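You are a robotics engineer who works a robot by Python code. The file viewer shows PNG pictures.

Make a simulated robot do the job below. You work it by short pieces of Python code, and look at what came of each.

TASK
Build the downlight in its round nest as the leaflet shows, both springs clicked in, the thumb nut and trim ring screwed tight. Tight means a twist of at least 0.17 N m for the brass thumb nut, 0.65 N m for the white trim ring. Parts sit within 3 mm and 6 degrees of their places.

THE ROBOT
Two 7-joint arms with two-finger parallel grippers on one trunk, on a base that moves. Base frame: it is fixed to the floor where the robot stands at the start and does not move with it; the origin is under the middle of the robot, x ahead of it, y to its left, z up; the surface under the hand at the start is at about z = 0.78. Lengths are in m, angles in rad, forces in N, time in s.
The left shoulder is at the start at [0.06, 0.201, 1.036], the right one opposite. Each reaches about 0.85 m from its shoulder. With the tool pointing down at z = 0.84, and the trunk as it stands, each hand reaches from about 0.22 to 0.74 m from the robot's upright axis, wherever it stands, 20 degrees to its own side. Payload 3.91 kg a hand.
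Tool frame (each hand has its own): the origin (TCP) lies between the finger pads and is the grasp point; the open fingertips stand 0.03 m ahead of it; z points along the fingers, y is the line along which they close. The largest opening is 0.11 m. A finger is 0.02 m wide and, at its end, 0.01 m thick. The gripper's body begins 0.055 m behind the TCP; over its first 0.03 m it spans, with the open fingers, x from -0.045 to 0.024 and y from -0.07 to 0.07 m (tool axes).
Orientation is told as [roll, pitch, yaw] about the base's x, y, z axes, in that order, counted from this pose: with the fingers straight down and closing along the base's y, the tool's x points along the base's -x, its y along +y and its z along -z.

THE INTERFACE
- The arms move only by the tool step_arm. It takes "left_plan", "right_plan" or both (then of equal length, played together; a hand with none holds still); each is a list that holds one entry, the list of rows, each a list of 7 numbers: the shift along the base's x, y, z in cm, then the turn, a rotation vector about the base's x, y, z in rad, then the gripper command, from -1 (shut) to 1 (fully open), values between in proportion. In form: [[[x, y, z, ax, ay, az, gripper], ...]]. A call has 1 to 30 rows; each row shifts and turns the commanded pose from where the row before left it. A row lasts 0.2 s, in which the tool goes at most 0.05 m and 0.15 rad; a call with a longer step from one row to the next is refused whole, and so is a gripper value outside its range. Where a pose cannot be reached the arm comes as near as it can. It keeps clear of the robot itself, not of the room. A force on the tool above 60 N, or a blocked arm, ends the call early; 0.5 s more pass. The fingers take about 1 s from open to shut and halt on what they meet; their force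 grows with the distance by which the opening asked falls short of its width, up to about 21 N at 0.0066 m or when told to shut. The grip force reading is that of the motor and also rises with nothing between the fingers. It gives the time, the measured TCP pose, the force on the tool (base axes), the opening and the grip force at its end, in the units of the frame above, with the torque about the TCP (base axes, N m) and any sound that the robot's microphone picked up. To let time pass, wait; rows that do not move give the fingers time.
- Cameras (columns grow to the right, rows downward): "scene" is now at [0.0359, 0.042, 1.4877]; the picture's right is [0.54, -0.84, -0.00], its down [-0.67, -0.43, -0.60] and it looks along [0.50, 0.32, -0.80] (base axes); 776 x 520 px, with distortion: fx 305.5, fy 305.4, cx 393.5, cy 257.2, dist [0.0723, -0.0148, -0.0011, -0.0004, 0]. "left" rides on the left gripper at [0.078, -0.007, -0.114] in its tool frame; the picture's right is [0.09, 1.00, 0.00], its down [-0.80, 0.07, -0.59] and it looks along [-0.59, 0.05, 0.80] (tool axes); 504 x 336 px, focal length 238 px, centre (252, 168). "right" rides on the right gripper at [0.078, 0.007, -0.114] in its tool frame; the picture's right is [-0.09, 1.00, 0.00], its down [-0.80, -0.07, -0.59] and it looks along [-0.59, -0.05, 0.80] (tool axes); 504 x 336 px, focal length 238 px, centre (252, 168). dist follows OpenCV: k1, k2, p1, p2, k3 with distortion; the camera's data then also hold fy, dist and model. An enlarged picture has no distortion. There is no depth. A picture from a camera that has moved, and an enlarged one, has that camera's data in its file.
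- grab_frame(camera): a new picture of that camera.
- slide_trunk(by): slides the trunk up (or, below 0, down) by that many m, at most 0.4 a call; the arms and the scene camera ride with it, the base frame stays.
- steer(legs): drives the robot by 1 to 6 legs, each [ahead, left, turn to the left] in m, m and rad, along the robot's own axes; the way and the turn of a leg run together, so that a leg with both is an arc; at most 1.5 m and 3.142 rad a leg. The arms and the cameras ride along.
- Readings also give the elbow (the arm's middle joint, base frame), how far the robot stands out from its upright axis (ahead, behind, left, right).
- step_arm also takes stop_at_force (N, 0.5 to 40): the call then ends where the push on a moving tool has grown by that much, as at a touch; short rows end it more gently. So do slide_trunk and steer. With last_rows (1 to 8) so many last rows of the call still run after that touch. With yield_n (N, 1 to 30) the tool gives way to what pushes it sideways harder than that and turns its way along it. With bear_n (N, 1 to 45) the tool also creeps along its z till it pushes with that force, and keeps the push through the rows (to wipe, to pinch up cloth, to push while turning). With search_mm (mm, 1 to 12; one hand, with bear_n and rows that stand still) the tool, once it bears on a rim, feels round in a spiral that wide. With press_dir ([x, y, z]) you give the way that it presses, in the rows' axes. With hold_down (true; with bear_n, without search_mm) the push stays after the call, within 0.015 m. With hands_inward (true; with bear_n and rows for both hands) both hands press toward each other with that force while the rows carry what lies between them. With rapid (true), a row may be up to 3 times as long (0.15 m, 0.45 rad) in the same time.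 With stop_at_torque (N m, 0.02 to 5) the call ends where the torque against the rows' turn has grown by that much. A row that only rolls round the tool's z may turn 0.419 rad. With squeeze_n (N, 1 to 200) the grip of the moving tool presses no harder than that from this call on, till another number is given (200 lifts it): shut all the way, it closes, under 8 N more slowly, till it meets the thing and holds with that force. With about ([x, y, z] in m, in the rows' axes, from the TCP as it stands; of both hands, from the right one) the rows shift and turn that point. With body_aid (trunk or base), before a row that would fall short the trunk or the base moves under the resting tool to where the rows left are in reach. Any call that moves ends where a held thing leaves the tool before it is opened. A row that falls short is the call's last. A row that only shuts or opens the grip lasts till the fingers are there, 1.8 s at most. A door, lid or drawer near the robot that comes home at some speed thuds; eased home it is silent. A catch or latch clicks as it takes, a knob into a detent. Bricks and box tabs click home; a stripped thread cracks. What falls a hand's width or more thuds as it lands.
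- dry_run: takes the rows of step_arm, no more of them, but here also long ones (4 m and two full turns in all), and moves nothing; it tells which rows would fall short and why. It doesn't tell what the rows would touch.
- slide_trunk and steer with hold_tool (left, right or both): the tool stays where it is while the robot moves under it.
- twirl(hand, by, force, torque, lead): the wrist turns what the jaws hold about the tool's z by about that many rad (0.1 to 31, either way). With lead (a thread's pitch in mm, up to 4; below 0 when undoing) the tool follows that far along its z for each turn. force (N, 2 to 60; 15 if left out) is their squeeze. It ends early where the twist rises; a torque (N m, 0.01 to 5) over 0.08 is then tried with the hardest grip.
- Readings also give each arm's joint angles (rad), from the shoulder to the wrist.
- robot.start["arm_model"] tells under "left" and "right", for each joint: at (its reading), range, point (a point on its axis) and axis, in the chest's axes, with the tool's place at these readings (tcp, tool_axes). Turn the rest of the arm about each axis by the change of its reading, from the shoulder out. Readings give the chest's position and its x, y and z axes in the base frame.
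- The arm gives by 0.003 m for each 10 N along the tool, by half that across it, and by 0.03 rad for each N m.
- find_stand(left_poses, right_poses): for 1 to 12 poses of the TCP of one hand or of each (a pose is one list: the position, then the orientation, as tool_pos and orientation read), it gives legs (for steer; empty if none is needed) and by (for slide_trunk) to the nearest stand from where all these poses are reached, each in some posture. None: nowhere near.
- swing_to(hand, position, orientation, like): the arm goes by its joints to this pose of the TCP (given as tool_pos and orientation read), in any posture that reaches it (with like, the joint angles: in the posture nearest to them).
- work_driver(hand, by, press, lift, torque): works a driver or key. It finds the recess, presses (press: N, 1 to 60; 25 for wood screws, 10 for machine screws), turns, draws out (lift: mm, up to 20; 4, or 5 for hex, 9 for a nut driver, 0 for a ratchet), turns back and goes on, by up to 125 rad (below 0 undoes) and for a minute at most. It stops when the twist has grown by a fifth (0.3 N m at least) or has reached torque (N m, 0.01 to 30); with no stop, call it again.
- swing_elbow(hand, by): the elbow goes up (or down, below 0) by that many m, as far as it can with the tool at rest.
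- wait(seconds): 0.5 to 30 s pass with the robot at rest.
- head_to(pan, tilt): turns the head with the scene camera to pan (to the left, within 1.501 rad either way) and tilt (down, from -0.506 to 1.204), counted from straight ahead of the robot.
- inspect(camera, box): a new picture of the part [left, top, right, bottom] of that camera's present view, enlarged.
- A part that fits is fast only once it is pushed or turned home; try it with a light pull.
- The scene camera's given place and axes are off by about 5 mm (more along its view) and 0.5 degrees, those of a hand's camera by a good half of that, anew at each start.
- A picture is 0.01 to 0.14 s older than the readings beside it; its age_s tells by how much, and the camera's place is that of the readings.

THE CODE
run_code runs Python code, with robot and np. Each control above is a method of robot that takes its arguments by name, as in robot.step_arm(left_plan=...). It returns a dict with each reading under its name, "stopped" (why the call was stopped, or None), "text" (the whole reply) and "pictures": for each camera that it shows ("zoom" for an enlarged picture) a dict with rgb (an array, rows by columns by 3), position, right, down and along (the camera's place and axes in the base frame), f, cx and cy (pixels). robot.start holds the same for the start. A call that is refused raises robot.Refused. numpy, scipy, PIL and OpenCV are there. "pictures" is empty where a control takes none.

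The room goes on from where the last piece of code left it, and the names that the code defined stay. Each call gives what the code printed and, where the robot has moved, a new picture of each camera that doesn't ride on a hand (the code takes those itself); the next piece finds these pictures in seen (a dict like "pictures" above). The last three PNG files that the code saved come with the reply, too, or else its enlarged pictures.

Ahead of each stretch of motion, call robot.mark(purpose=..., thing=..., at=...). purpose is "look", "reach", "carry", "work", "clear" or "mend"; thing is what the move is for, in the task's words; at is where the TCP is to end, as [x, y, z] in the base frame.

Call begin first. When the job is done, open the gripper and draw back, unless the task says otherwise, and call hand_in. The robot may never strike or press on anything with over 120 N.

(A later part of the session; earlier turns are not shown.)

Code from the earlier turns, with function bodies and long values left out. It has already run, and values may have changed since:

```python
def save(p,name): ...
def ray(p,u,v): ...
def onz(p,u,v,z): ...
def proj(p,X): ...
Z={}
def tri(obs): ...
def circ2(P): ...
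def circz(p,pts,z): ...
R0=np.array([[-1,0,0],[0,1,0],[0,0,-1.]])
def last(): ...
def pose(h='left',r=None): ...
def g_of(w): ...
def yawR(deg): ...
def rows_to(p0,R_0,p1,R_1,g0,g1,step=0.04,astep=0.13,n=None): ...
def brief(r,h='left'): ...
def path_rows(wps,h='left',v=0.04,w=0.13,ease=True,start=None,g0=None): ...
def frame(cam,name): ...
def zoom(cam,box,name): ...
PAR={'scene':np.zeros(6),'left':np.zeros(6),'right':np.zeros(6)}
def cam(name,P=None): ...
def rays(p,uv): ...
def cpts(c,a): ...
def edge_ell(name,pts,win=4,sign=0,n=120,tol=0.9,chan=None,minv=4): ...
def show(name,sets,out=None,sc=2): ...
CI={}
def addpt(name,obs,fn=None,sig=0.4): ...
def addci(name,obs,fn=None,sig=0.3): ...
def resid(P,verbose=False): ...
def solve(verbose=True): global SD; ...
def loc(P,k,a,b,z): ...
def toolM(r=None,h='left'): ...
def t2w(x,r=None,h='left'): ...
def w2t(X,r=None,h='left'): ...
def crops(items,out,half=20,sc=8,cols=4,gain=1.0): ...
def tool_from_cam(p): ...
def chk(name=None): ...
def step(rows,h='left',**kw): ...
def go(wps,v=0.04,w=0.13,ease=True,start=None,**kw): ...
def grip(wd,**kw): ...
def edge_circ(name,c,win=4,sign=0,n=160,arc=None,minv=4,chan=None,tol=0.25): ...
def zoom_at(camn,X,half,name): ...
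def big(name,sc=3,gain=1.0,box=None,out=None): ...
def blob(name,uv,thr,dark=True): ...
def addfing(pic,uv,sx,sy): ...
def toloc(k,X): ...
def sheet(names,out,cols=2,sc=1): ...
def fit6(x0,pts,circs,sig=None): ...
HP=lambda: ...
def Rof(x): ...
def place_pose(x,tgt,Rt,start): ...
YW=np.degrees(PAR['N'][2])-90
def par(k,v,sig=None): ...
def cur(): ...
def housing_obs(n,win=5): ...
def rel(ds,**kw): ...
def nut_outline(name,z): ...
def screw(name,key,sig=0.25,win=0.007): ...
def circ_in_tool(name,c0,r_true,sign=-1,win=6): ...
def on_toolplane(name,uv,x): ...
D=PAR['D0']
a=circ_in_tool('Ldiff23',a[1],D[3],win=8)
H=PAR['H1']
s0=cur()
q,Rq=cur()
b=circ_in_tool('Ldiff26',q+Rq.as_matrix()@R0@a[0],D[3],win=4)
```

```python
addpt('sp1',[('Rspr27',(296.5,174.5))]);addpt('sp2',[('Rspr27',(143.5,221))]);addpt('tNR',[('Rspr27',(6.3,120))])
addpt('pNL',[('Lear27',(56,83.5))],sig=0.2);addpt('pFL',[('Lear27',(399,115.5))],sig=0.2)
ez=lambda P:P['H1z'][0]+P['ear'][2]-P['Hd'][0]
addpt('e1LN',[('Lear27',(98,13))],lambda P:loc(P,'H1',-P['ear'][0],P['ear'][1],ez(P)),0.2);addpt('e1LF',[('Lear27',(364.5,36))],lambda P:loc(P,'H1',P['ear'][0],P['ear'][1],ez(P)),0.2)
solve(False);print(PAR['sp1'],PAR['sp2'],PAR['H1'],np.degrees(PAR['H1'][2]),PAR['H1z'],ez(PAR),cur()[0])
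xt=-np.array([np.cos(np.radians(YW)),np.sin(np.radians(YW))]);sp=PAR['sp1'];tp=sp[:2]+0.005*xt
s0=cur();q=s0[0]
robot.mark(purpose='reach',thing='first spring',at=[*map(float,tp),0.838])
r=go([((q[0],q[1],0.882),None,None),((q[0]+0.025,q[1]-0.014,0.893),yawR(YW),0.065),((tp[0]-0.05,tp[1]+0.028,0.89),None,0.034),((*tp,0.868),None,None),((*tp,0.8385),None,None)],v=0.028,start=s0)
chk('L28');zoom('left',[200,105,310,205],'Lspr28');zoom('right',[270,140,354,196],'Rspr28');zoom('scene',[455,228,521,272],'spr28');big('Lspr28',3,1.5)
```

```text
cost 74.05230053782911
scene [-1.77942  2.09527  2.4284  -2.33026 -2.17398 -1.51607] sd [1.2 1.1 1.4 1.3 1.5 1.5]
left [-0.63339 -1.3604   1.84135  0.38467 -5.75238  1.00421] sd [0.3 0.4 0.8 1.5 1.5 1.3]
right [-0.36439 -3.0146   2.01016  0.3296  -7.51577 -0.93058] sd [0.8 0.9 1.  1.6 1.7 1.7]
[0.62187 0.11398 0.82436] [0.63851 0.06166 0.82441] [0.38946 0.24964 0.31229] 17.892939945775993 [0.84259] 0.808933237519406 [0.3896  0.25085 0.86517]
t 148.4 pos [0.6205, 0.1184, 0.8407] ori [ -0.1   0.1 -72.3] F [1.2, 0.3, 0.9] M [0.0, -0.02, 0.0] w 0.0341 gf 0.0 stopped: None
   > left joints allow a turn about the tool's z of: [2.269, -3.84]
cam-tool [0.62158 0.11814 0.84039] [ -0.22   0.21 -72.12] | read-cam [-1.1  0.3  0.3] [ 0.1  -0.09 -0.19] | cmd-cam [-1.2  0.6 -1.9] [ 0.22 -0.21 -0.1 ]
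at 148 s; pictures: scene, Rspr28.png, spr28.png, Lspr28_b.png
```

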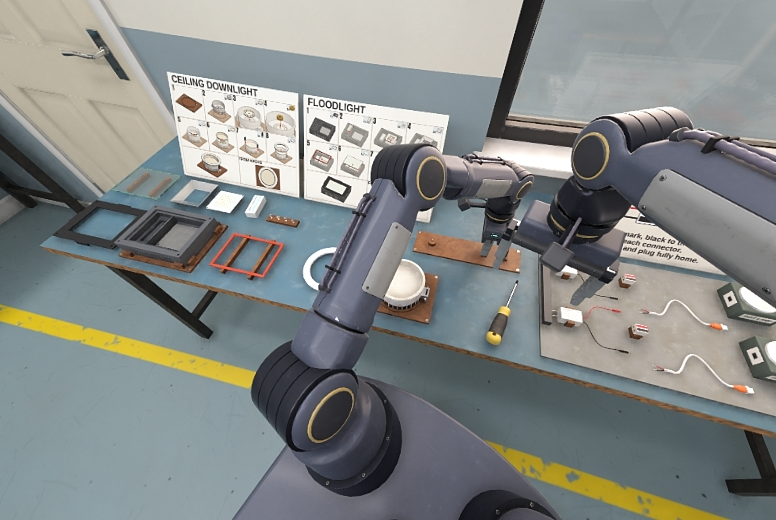

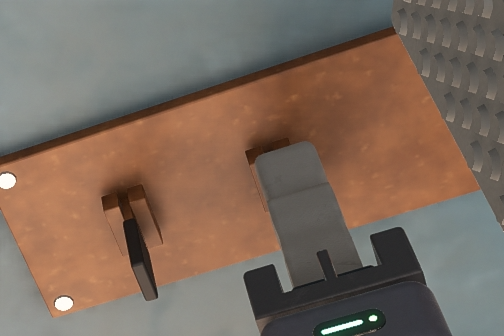

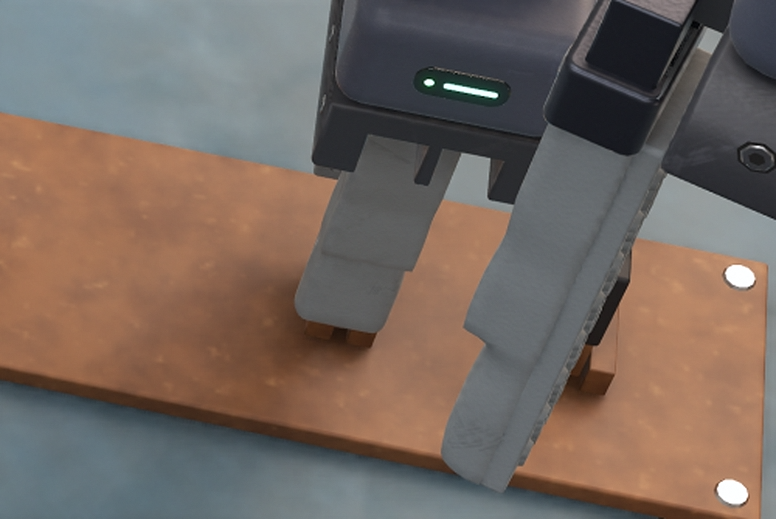

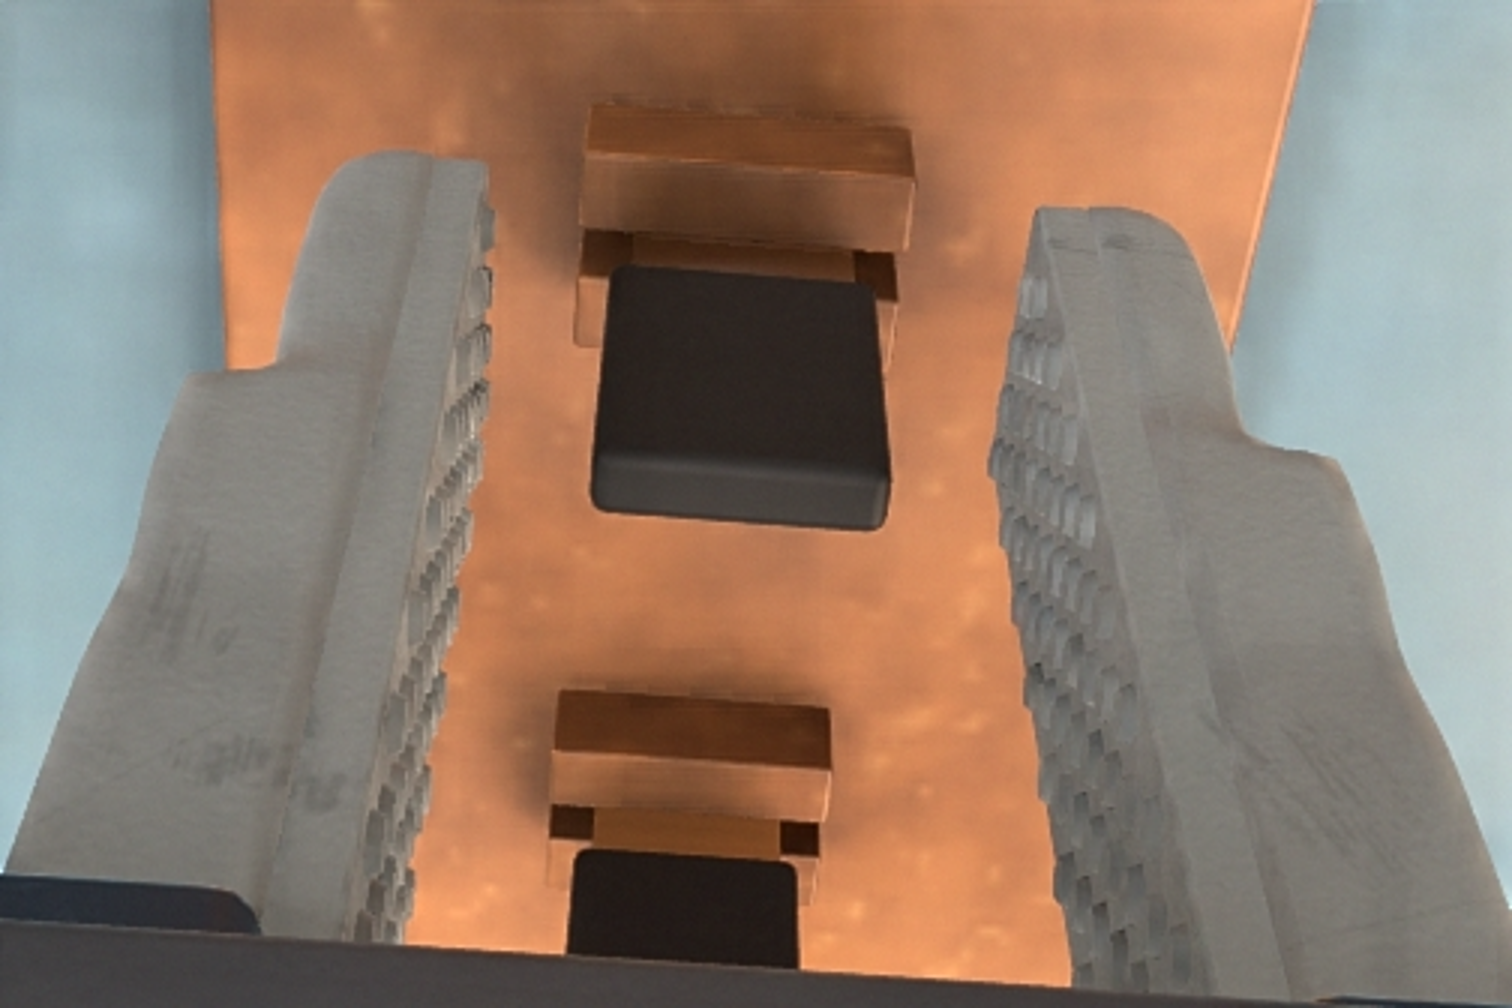

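```python
addpt('sp1',[('Lspr28',(246.7,163))],sig=0.3);solve(False)
q,Rq=cur();M=Rq.as_matrix()@R0;st=(PAR['sp1']-q)@M;print(PAR['sp1'],'in tool',st)
d=M@(st-np.array([-0.0052,0,0.0125]))*100;print(d)
assert np.abs(d).max()<0.6
r=step([[*map(float,d),0,0,0,g_of(0.028)],[0,0,0,0,0,0,-1]],squeeze_n=200)
chk('L29');zoom('left',[200,105,310,205],'Lspr29')
s0=cur();q=s0[0];H=PAR['H1']
slotL=loc(PAR,'H1',0,0.0678,ez(PAR));tp=slotL[:2]+0.0052*xt;print(slotL,tp)
if 0.012<r['left_gripper_width']<0.02:
    robot.mark(purpose='carry',thing='first spring',at=[*map(float,tp),0.847])
    r=go([((q[0],q[1],0.858),None,None),((q[0]-0.03,q[1]+0.03,0.89),None,None),((q[0]-0.12,q[1]+0.11,0.908),yawR(YW),None),((tp[0]+0.012,tp[1]-0.003,0.908),None,None),((*(tp+0.002*xt),0.895),None,None),((*(tp+0.0005*xt),0.866),None,None)],v=0.026,start=s0)
    chk('L30');zoom('left',[200,90,310,190],'Lspr30');zoom('scene',[350,255,425,315],'nest30');big('Lspr30',3,1.3)
```

```text
cost 74.52930666416843
scene [-1.75128  2.07733  2.2576  -2.3342  -2.1762  -1.6752 ] sd [1.2 1.1 1.3 1.3 1.5 1.5]
left [-0.64849 -1.37005  1.83133  0.33477 -5.66146  0.90212] sd [0.3 0.4 0.8 1.5 1.5 1.3]
right [-0.43902 -2.92579  1.94479  0.27846 -7.47946 -1.05125] sd [0.8 0.9 1.  1.6 1.7 1.7]
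[0.62208 0.11398 0.82446] in tool [-0.00445 -0.00025  0.01572]
[-0.04872  0.06451 -0.32136]
t 149.1 pos [0.6224, 0.1185, 0.8362] ori [  0.3   0.3 -72.3] F [0.3, -0.1, 0.1] M [0.01, -0.02, -0.02] w 0.0179 gf 21.0 stopped: None
   > left joints allow a turn about the tool's z of: [2.269, -3.84]
cam-tool [0.6209  0.11866 0.83724] [  0.26   0.36 -72.26] | read-cam [ 1.5 -0.2 -1. ] [ 0.09 -0.02 -0.05] | cmd-cam [-1.   0.7 -2. ] [-0.26 -0.36  0.04]
[0.36865 0.31413 0.80891] [0.36706 0.31908]
t 153.0 pos [0.3661, 0.3191, 0.865] ori [ -0.5  -0.2 -72.3] F [-0.4, -0.6, -0.6] M [0.02, 0.01, 0.02] w 0.0177 gf 20.8 stopped: None
   > left joints allow a turn about the tool's z of: [2.094, -5.411]
cam-tool [0.36788 0.32027 0.86566] [ -0.42  -0.15 -72.06] | read-cam [-1.8 -1.2 -0.7] [-0.09 -0.08 -0.25] | cmd-cam [-1.  -0.7  0.3] [ 0.42  0.15 -0.16]
at 153 s; pictures: scene, Lspr30.png, nest30.png, Lspr30_b.png
```

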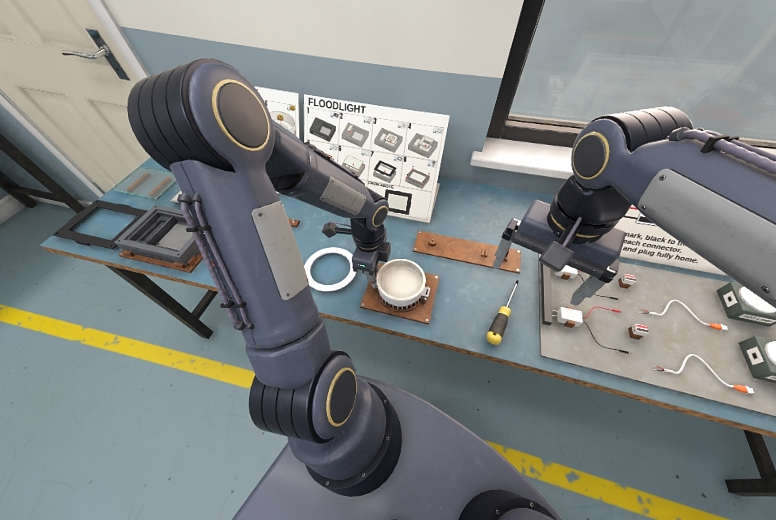

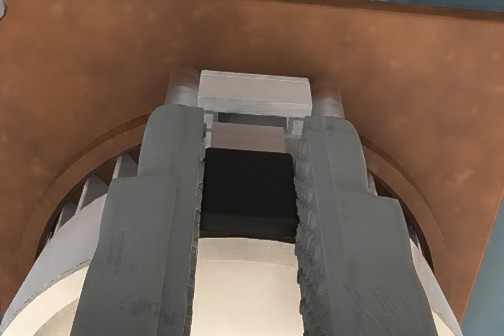

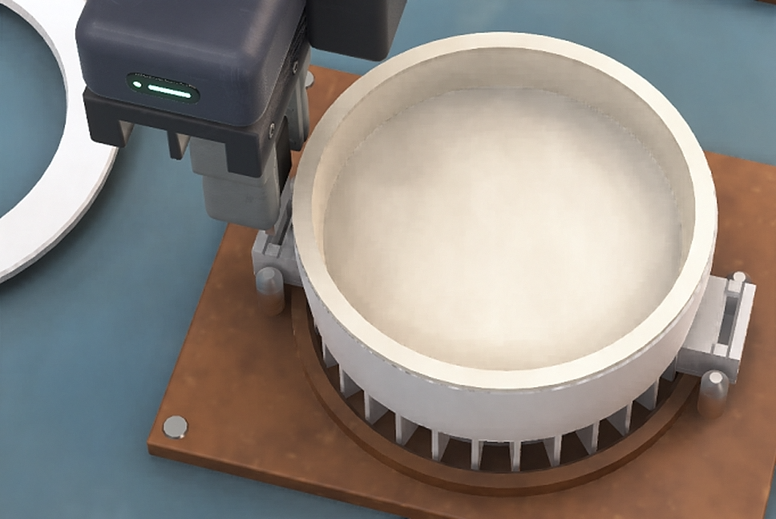

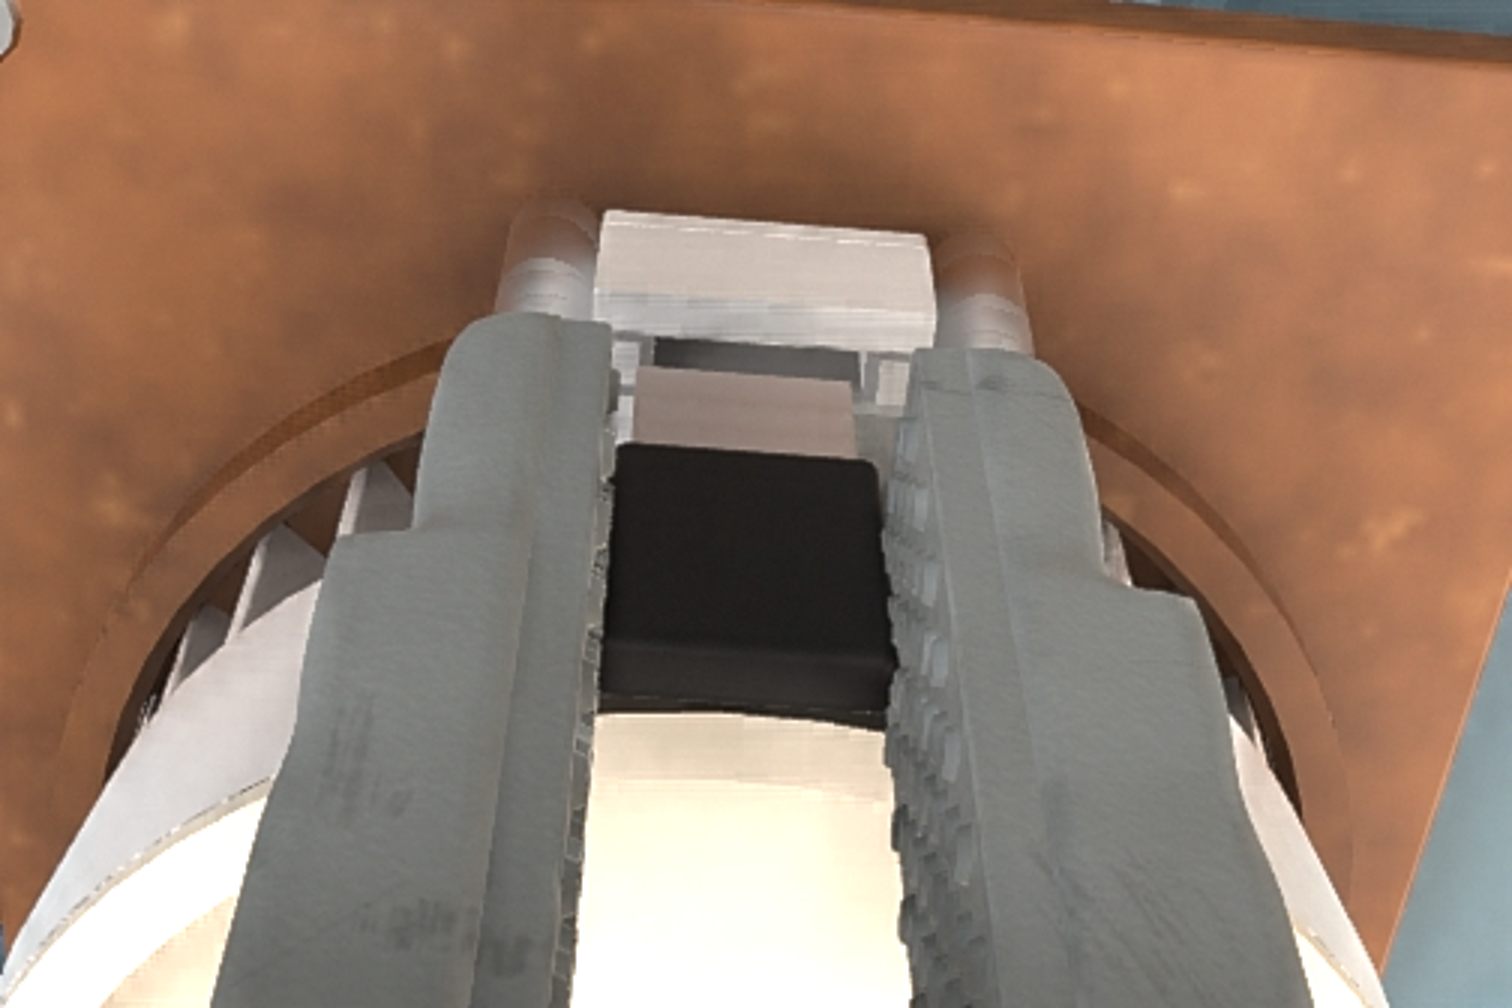

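```python
b3=lambda u,v:((u+.5)/3-.5,(v+.5)/3-.5)
addpt('e1LN',[('Lspr30',b3(594,289))],sig=0.15);addpt('e1LF',[('Lspr30',b3(935,314))],sig=0.15)
zoom('left',[150,70,370,200],'Lnest30');screw('Lnest30','sNL');screw('Lnest30','sFL');screw('nest30','sNL')
solve(False);q,Rq=cur();print(q,Rq.as_euler('xyz',degrees=True),ez(PAR))
for z in (0.812,0.8145,0.817): print([toloc('H1',onz(cam('Lspr30'),*(np.array(uv)+.5),z)) for uv in (b3(637,365),b3(851,381))])
print('top',toloc('H1',onz(cam('Lspr30'),748/3,672/3,q[2]-0.0128)))
zoom('scene',[364,270,388,286],'ear30')
show('ear30',[proj(cam('ear30'),[loc(PAR,'H1',a,b,ez(PAR)-0.001) for a in (-0.0082,0.0082) for b in (0.066,0.0697)])-.5]+[proj(cam('ear30'),onz(cam('Lspr30'),*(np.array(b3(637,365))+.5),z))-.5 for z in (0.812,0.8145,0.817)],sc=2)
```

```text
Lnest30 sNL [ 1.97466 -0.04565] 0.003476814108994217 37
Lnest30 sFL [2.42651 0.39604] 0.003514159452408209 40
nest30 sNL [0.05583 0.1381 ] 0.003447757287769659 38
cost 78.335850399423
scene [-1.75075  1.95365  2.63743 -2.36122 -2.06625 -1.51812] sd [1.1 1.1 1.3 1.3 1.4 1.5]
left [-0.6197  -1.38901  1.94901  0.29657 -5.95985  1.19976] sd [0.3 0.4 0.7 1.5 1.5 1.2]
right [-0.30043 -2.88233  2.15366  0.29052 -7.53498 -0.90661] sd [0.8 0.9 1.  1.6 1.7 1.6]
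[0.36606 0.31998 0.86523] [ -0.48355  -0.13731 -72.12647] 0.8089903035043796
[array([-0.00929,  0.06932,  0.812  ]), array([0.00699, 0.06942, 0.812  ])]
[array([-0.00926,  0.07059,  0.8145 ]), array([0.00677, 0.07068, 0.8145 ])]
[array([-0.00923,  0.07185,  0.817  ]), array([0.00655, 0.07194, 0.817  ])]
top [-0.00068  0.06933  0.85243]
at 153 s; pictures: Lnest30.png, ear30.png, ear30_o.png
```

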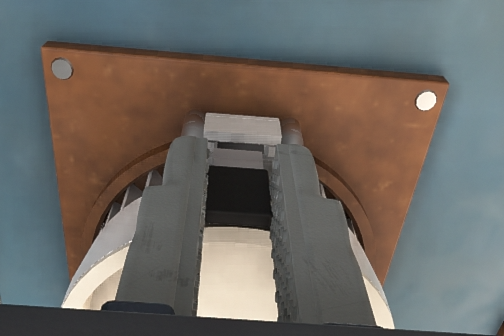

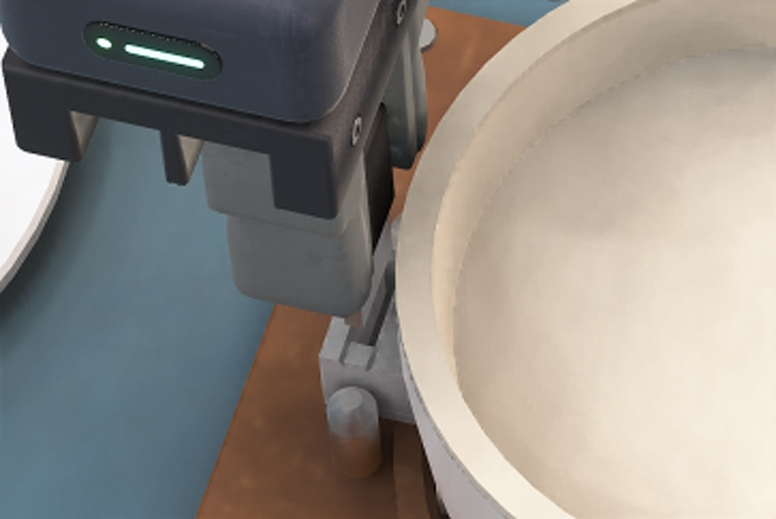

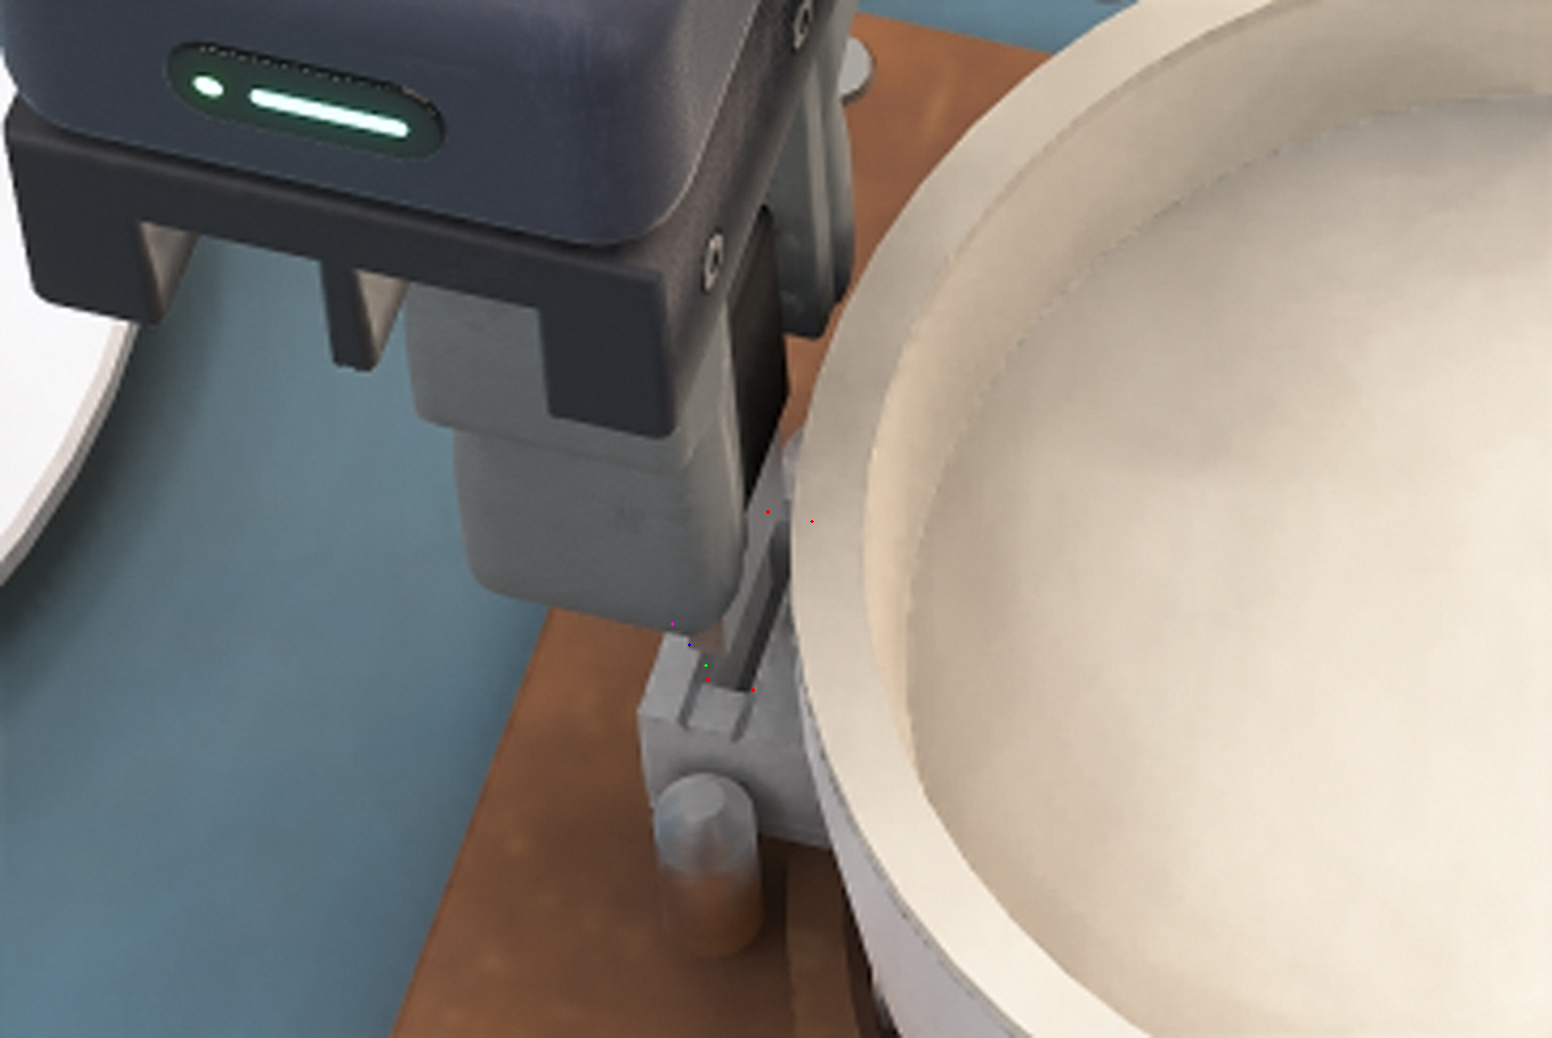

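```python
q,Rq=cur();tip=loc(PAR,'H1',-0.00125,0.0691,0.8143);tipT=Rq.inv().apply(tip-q);Rt=yawR(np.degrees(PAR['H1'][2])-90)
tg=lambda z:loc(PAR,'H1',-0.0001,0.0678,z)-Rt.apply(tipT)
robot.mark(purpose='work',thing='first spring',at=[*map(float,tg(0.796))])
r=go([(tg(0.812),Rt,None),(tg(0.793),None,None)],v=0.002,w=0.005,start=(q,Rq),stop_at_force=5)
chk('L31');zoom('left',[200,90,310,190],'Lspr31');zoom('scene',[358,266,394,290],'ear31');big('Lspr31',3,1.3)
```

```text
t 155.9 pos [0.3671, 0.3188, 0.8496] ori [  0.2   0.1 -72.1] F [0.9, 0.2, 0.3] M [0.12, 0.07, 0.01] w 0.0177 gf 21.0 stopped: stopped in row 12 (left hand): the force on the tool changed by as much as was asked; the commanded pose now lies on the row's line, as far along as the tool got
   > left joints allow a turn about the tool's z of: [2.269, -5.411]
   > heard: snap
   > stopped in row 12 (left hand): the force on the tool changed by as much as was asked; the commanded pose now lies on the row's line, as far along as the tool got
cam-tool [0.36679 0.31843 0.84952] [  0.31   0.16 -72.05] | read-cam [0.3 0.4 0.1] [-0.08 -0.05 -0.08] | cmd-cam [ 0.4  0.4 -5.6] [-0.31 -0.16 -0.02]
at 156 s; pictures: scene, Lspr31.png, ear31.png, Lspr31_b.png
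```

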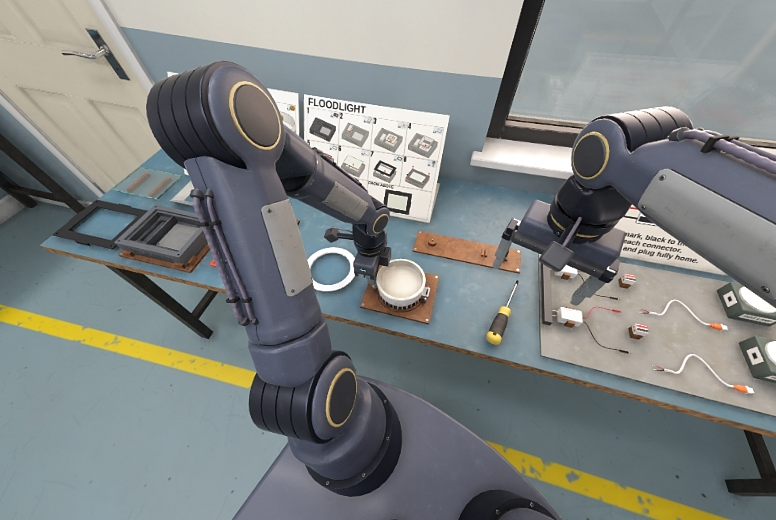

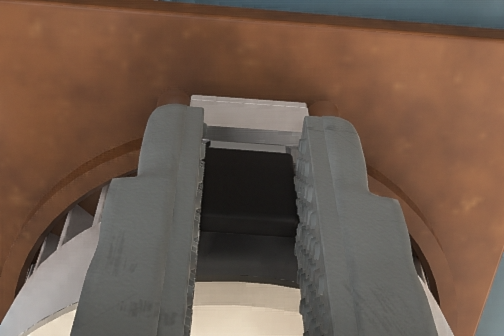

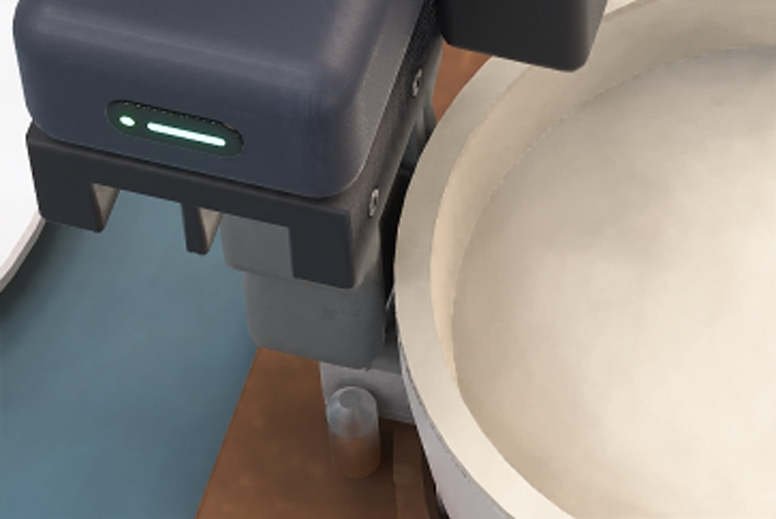

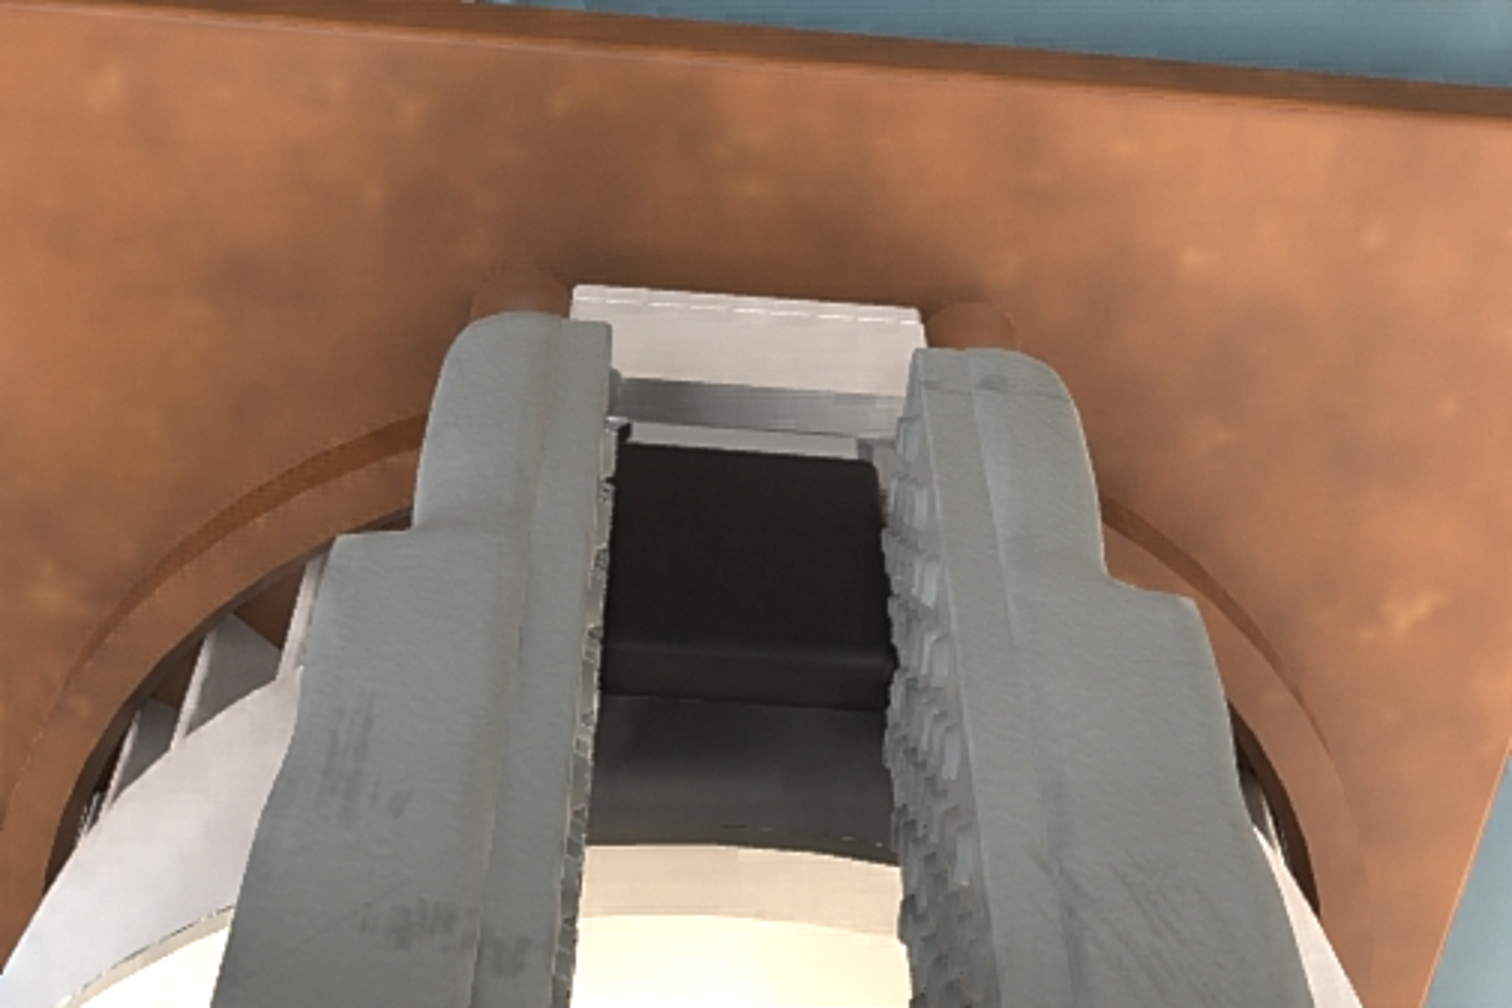

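```python
r=step([[0,0,-0.1,0,0,0,-1]]*3,stop_at_force=9)
chk();zoom('left',[200,90,310,190],'Lspr32')
r=step([[0,0,0.1,0,0,0,-1]]*(2 if r['left_ft_force'][2]<3 else 4),stop_at_force=r['left_ft_force'][2]+2.5 if r['left_ft_force'][2]>0 else 2.5)
chk();zoom('left',[200,90,310,190],'Lspr33');zoom('scene',[358,266,394,290],'ear33')
sheet(['Lspr31','Lspr32','Lspr33'],'s.png',3)
def vedge(name,u0,u1,v0,v1):
    g=Z[name]['rgb'].astype(float)[v0:v1,u0:u1,2].mean(1);d=np.abs(np.diff(g));i=d.argmax();w=d[i-1:i+2];return v0+i+.5+(w[2]-w[0])/w.sum()
print([vedge(n,245,255,85,112) for n in ('Lspr31','Lspr32','Lspr33')],[vedge(n,395,405,5,45) for n in ('Lspr31','Lspr32','Lspr33')])
```

```text
t 157.3 pos [0.3665, 0.3194, 0.8498] ori [  0.3  -0.2 -72.3] F [0.0, -0.7, -1.0] M [0.05, 0.02, 0.02] w 0.0177 gf 21.1 stopped: stopped in row 3 (left hand): the force on the tool changed by as much as was asked; the commanded pose now lies on the row's line, as far along as the tool got
   > left joints allow a turn about the tool's z of: [2.269, -5.411]
   > stopped in row 3 (left hand): the force on the tool changed by as much as was asked; the commanded pose now lies on the row's line, as far along as the tool got
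cam-tool [0.36662 0.31982 0.84887] [  0.41  -0.01 -72.1 ] | read-cam [-0.1 -0.4  0.9] [-0.06 -0.22 -0.21] | cmd-cam [ 0.6 -1.  -7.9] [-0.41  0.01  0.03]
t 158.2 pos [0.3669, 0.3171, 0.8501] ori [  0.3  -0.2 -72.2] F [-0.3, 0.3, -1.1] M [0.13, 0.06, -0.05] w 0.0177 gf 20.7 stopped: None
   > left joints allow a turn about the tool's z of: [2.269, -5.411]
cam-tool [0.36709 0.31855 0.85065] [  0.28  -0.09 -72.21] | read-cam [-0.2 -1.4 -0.6] [ 0.   -0.08 -0.04] | cmd-cam [ 0.1  0.3 -7.7] [-0.28  0.09  0.14]
[np.float64(98.26177285318559), np.float64(98.2720588235294), np.float64(98.24008810572687)] [np.float64(20.5), np.float64(21.526845637583893), np.float64(16.364640883977902)]
at 158 s; pictures: scene, Lspr33.png, ear33.png, s.png
```

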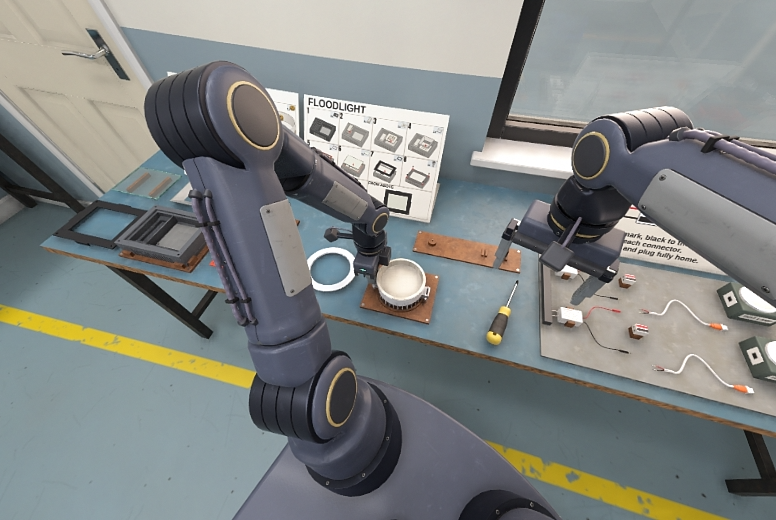

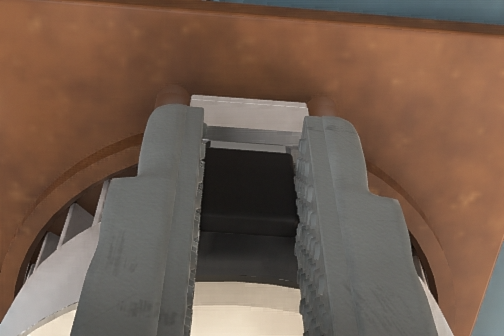

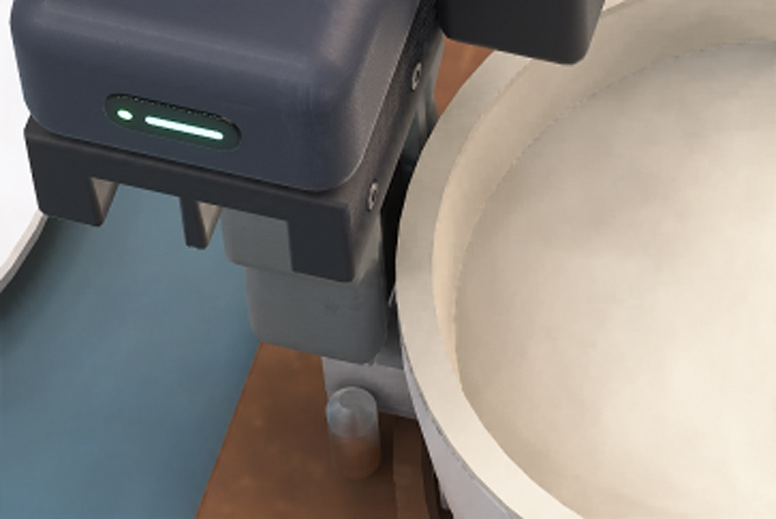

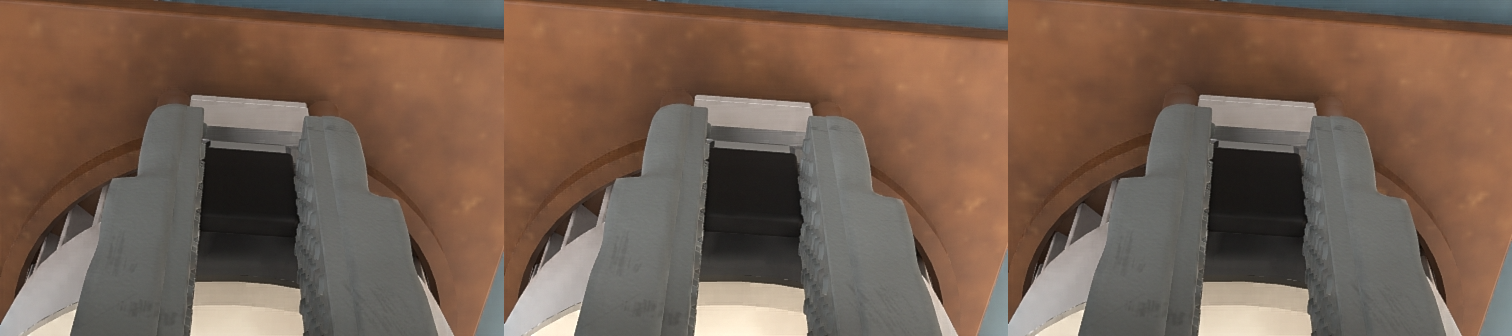

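```python
print('tip in tool',R0.T@tipT)
robot.mark(purpose='clear',thing='first spring',at=[0.367,0.321,0.89])
r=step([[0,0,-0.12,0,0,0,-1],[0,0,0,0,0,0,g_of(0.032)]])
s0=cur();q=s0[0];sp=PAR['sp2'];tp=sp[:2]-0.0054*xt
robot.mark(purpose='reach',thing='second spring',at=[*map(float,tp),0.837])
r=go([((q[0]-0.0005,q[1]+0.002,0.86),None,None),((q[0],q[1]+0.002,0.882),None,None),((q[0]+0.022,q[1]-0.015,0.893),yawR(YW),None),((tp[0]-0.04,tp[1]+0.038,0.89),None,None),((*tp,0.872),None,None),((*tp,0.839),None,None)],v=0.028,start=s0)
chk('L34');zoom('left',[200,85,310,185],'Lspr34');zoom('scene',[365,255,440,315],'nest34');big('Lspr34',3,1.5)
```

```text
tip in tool [-0.00497 -0.00001  0.05094]
t 159.0 pos [0.3673, 0.3193, 0.8502] ori [  0.3  -0.2 -72.2] F [0.2, 0.0, -0.6] M [-0.04, -0.04, -0.02] w 0.032 gf 0.1 stopped: None
   > left joints allow a turn about the tool's z of: [2.269, -5.411]
t 163.1 pos [0.6389, 0.0544, 0.8381] ori [  0.1   0.1 -72.1] F [0.2, -0.1, -0.9] M [-0.01, 0.0, -0.01] w 0.032 gf 0.0 stopped: None
   > left joints allow a turn about the tool's z of: [2.269, -2.793]
cam-tool [0.6387  0.05625 0.83833] [  0.01   0.06 -72.2 ] | read-cam [ 0.2 -1.9 -0.2] [0.1  0.   0.07] | cmd-cam [1.6 0.3 0.7] [-0.01 -0.06 -0.01]
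at 163 s; pictures: scene, Lspr34.png, nest34.png, Lspr34_b.png
```

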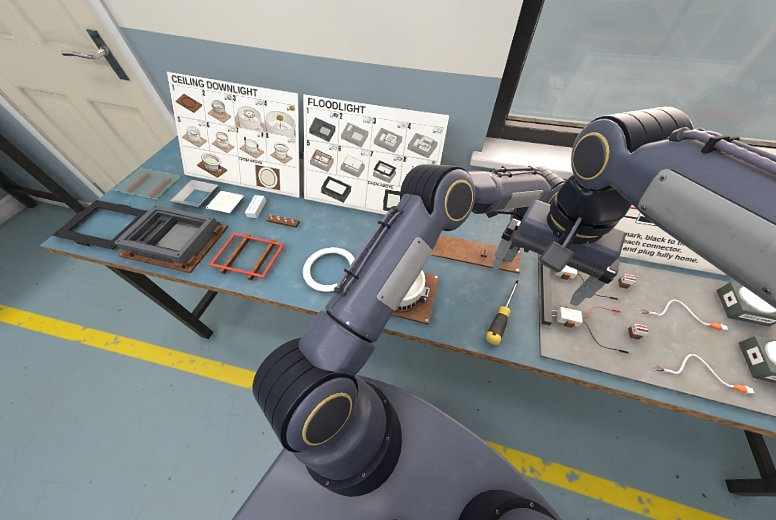

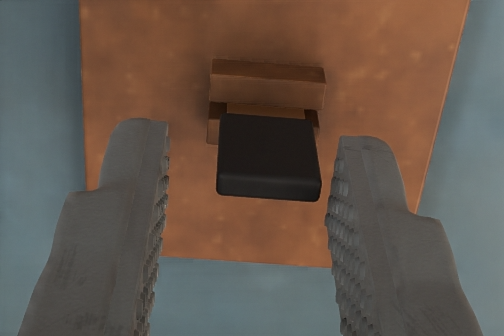

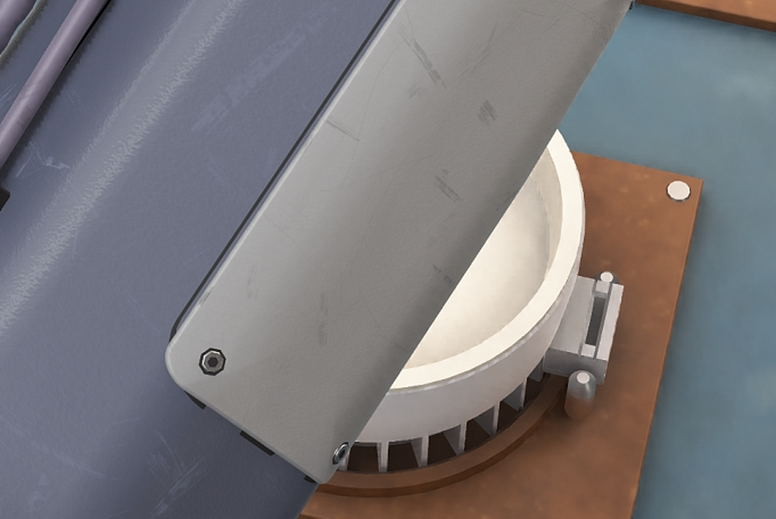

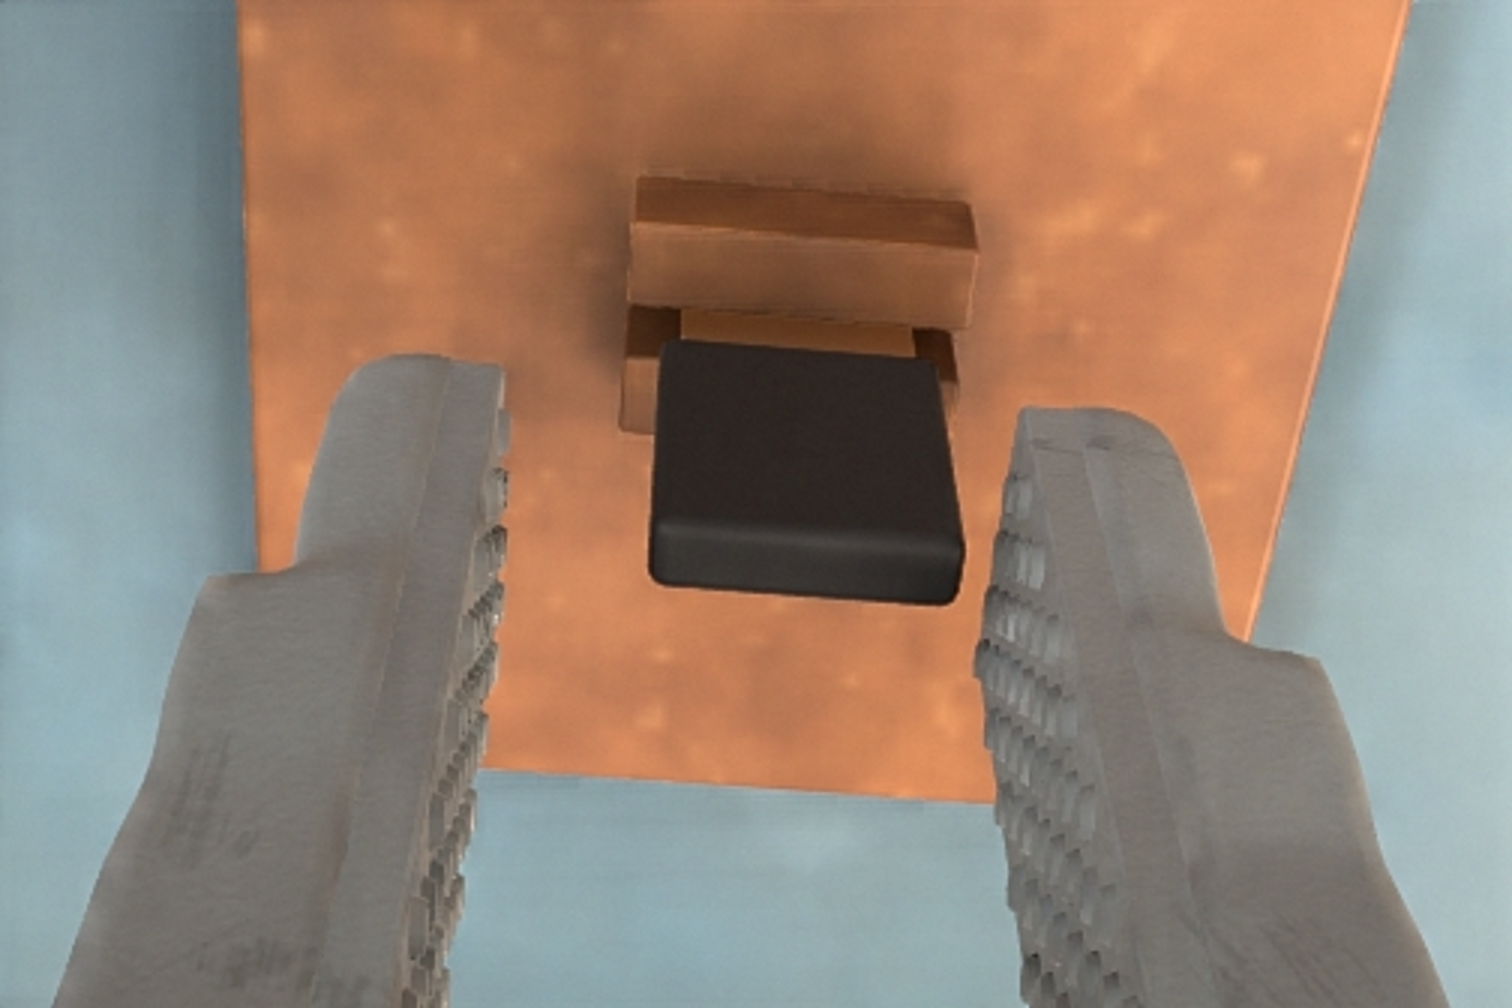

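```python
addpt('sp2',[('Lspr34',b3(807,561))],sig=0.2);solve(False)
q,Rq=cur();M=Rq.as_matrix()@R0;st=(PAR['sp2']-q)@M;print(PAR['sp2'],'in tool',st)
d=M@(st-np.array([0.0054,0,0.0125]))*100;print(d)
assert np.abs(d).max()<0.6
r=step([[*map(float,d),0,0,0,g_of(0.028)],[0,0,0,0,0,0,-1]])
chk('L35');zoom('left',[200,85,310,185],'Lspr35')
s0=cur();q=s0[0];H=PAR['H1']
slotR=loc(PAR,'H1',0,-0.0678,ez(PAR));tp=slotR[:2]-0.0054*xt;print(slotR,tp)
if 0.012<r['left_gripper_width']<0.02:
    robot.mark(purpose='carry',thing='second spring',at=[*map(float,tp),0.849])
    r=go([((q[0],q[1],0.856),None,None),((q[0]-0.03,q[1]+0.01,0.876),None,None),((*(tp-0.03*xt+[0.02,0.005]),0.878),yawR(YW),None),((*(tp-0.008*xt),0.872),None,None),((*(tp-0.001*xt),0.866),None,None)],v=0.024,start=s0)
    chk('L36');zoom('left',[200,85,310,185],'Lspr36');zoom('left',[100,0,420,200],'Lnest36');zoom('scene',[408,272,450,304],'ear36');zoom('right',[340,35,424,91],'Rear36');sheet(['Lspr35','Lspr36','Lnest36','Rear36'],'s.png',2)
```

```text
cost 79.73795488460487
scene [-1.54617  1.9315   2.90731 -2.36257 -2.32536 -1.85854] sd [1.1 1.1 1.3 1.3 1.4 1.5]
left [-0.6797  -1.37785  2.01224  0.39705 -5.58724  0.97596] sd [0.3 0.4 0.7 1.5 1.5 1.2]
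right [-0.22344 -2.81155  2.3308   0.23465 -7.28291 -1.2542 ] sd [0.8 0.9 1.  1.6 1.7 1.6]
[0.63892 0.06211 0.82445] in tool [0.00611 0.00279 0.01413]
[ 0.2439   0.15312 -0.16323]
t 163.9 pos [0.6407, 0.0572, 0.837] ori [  0.1   0.1 -72.1] F [1.0, -0.8, -1.1] M [-0.01, -0.02, -0.02] w 0.0177 gf 20.2 stopped: None
   > left joints allow a turn about the tool's z of: [2.269, -2.793]
cam-tool [0.64022 0.05707 0.83738] [ -0.02   0.01 -72.16] | read-cam [ 0.5  0.1 -0.4] [0.13 0.05 0.03] | cmd-cam [ 2.5  1.  -0. ] [ 0.02 -0.01 -0.05]
[0.41062 0.18516 0.809  ] [0.41227 0.18002]
t 167.0 pos [0.4134, 0.1794, 0.8648] ori [  0.    0.1 -72.1] F [0.5, -0.3, -0.3] M [0.01, 0.02, -0.01] w 0.0177 gf 21.2 stopped: None
   > left joints allow a turn about the tool's z of: [2.618, -4.887]
cam-tool [0.41447 0.18053 0.86559] [  0.04   0.01 -72.13] | read-cam [-1.1 -1.1 -0.8] [-0.04  0.05 -0.01] | cmd-cam [-1.9 -1.5  0.4] [-0.04 -0.01 -0.09]
at 167 s; pictures: scene, ear36.png, Rear36.png, s.png
```

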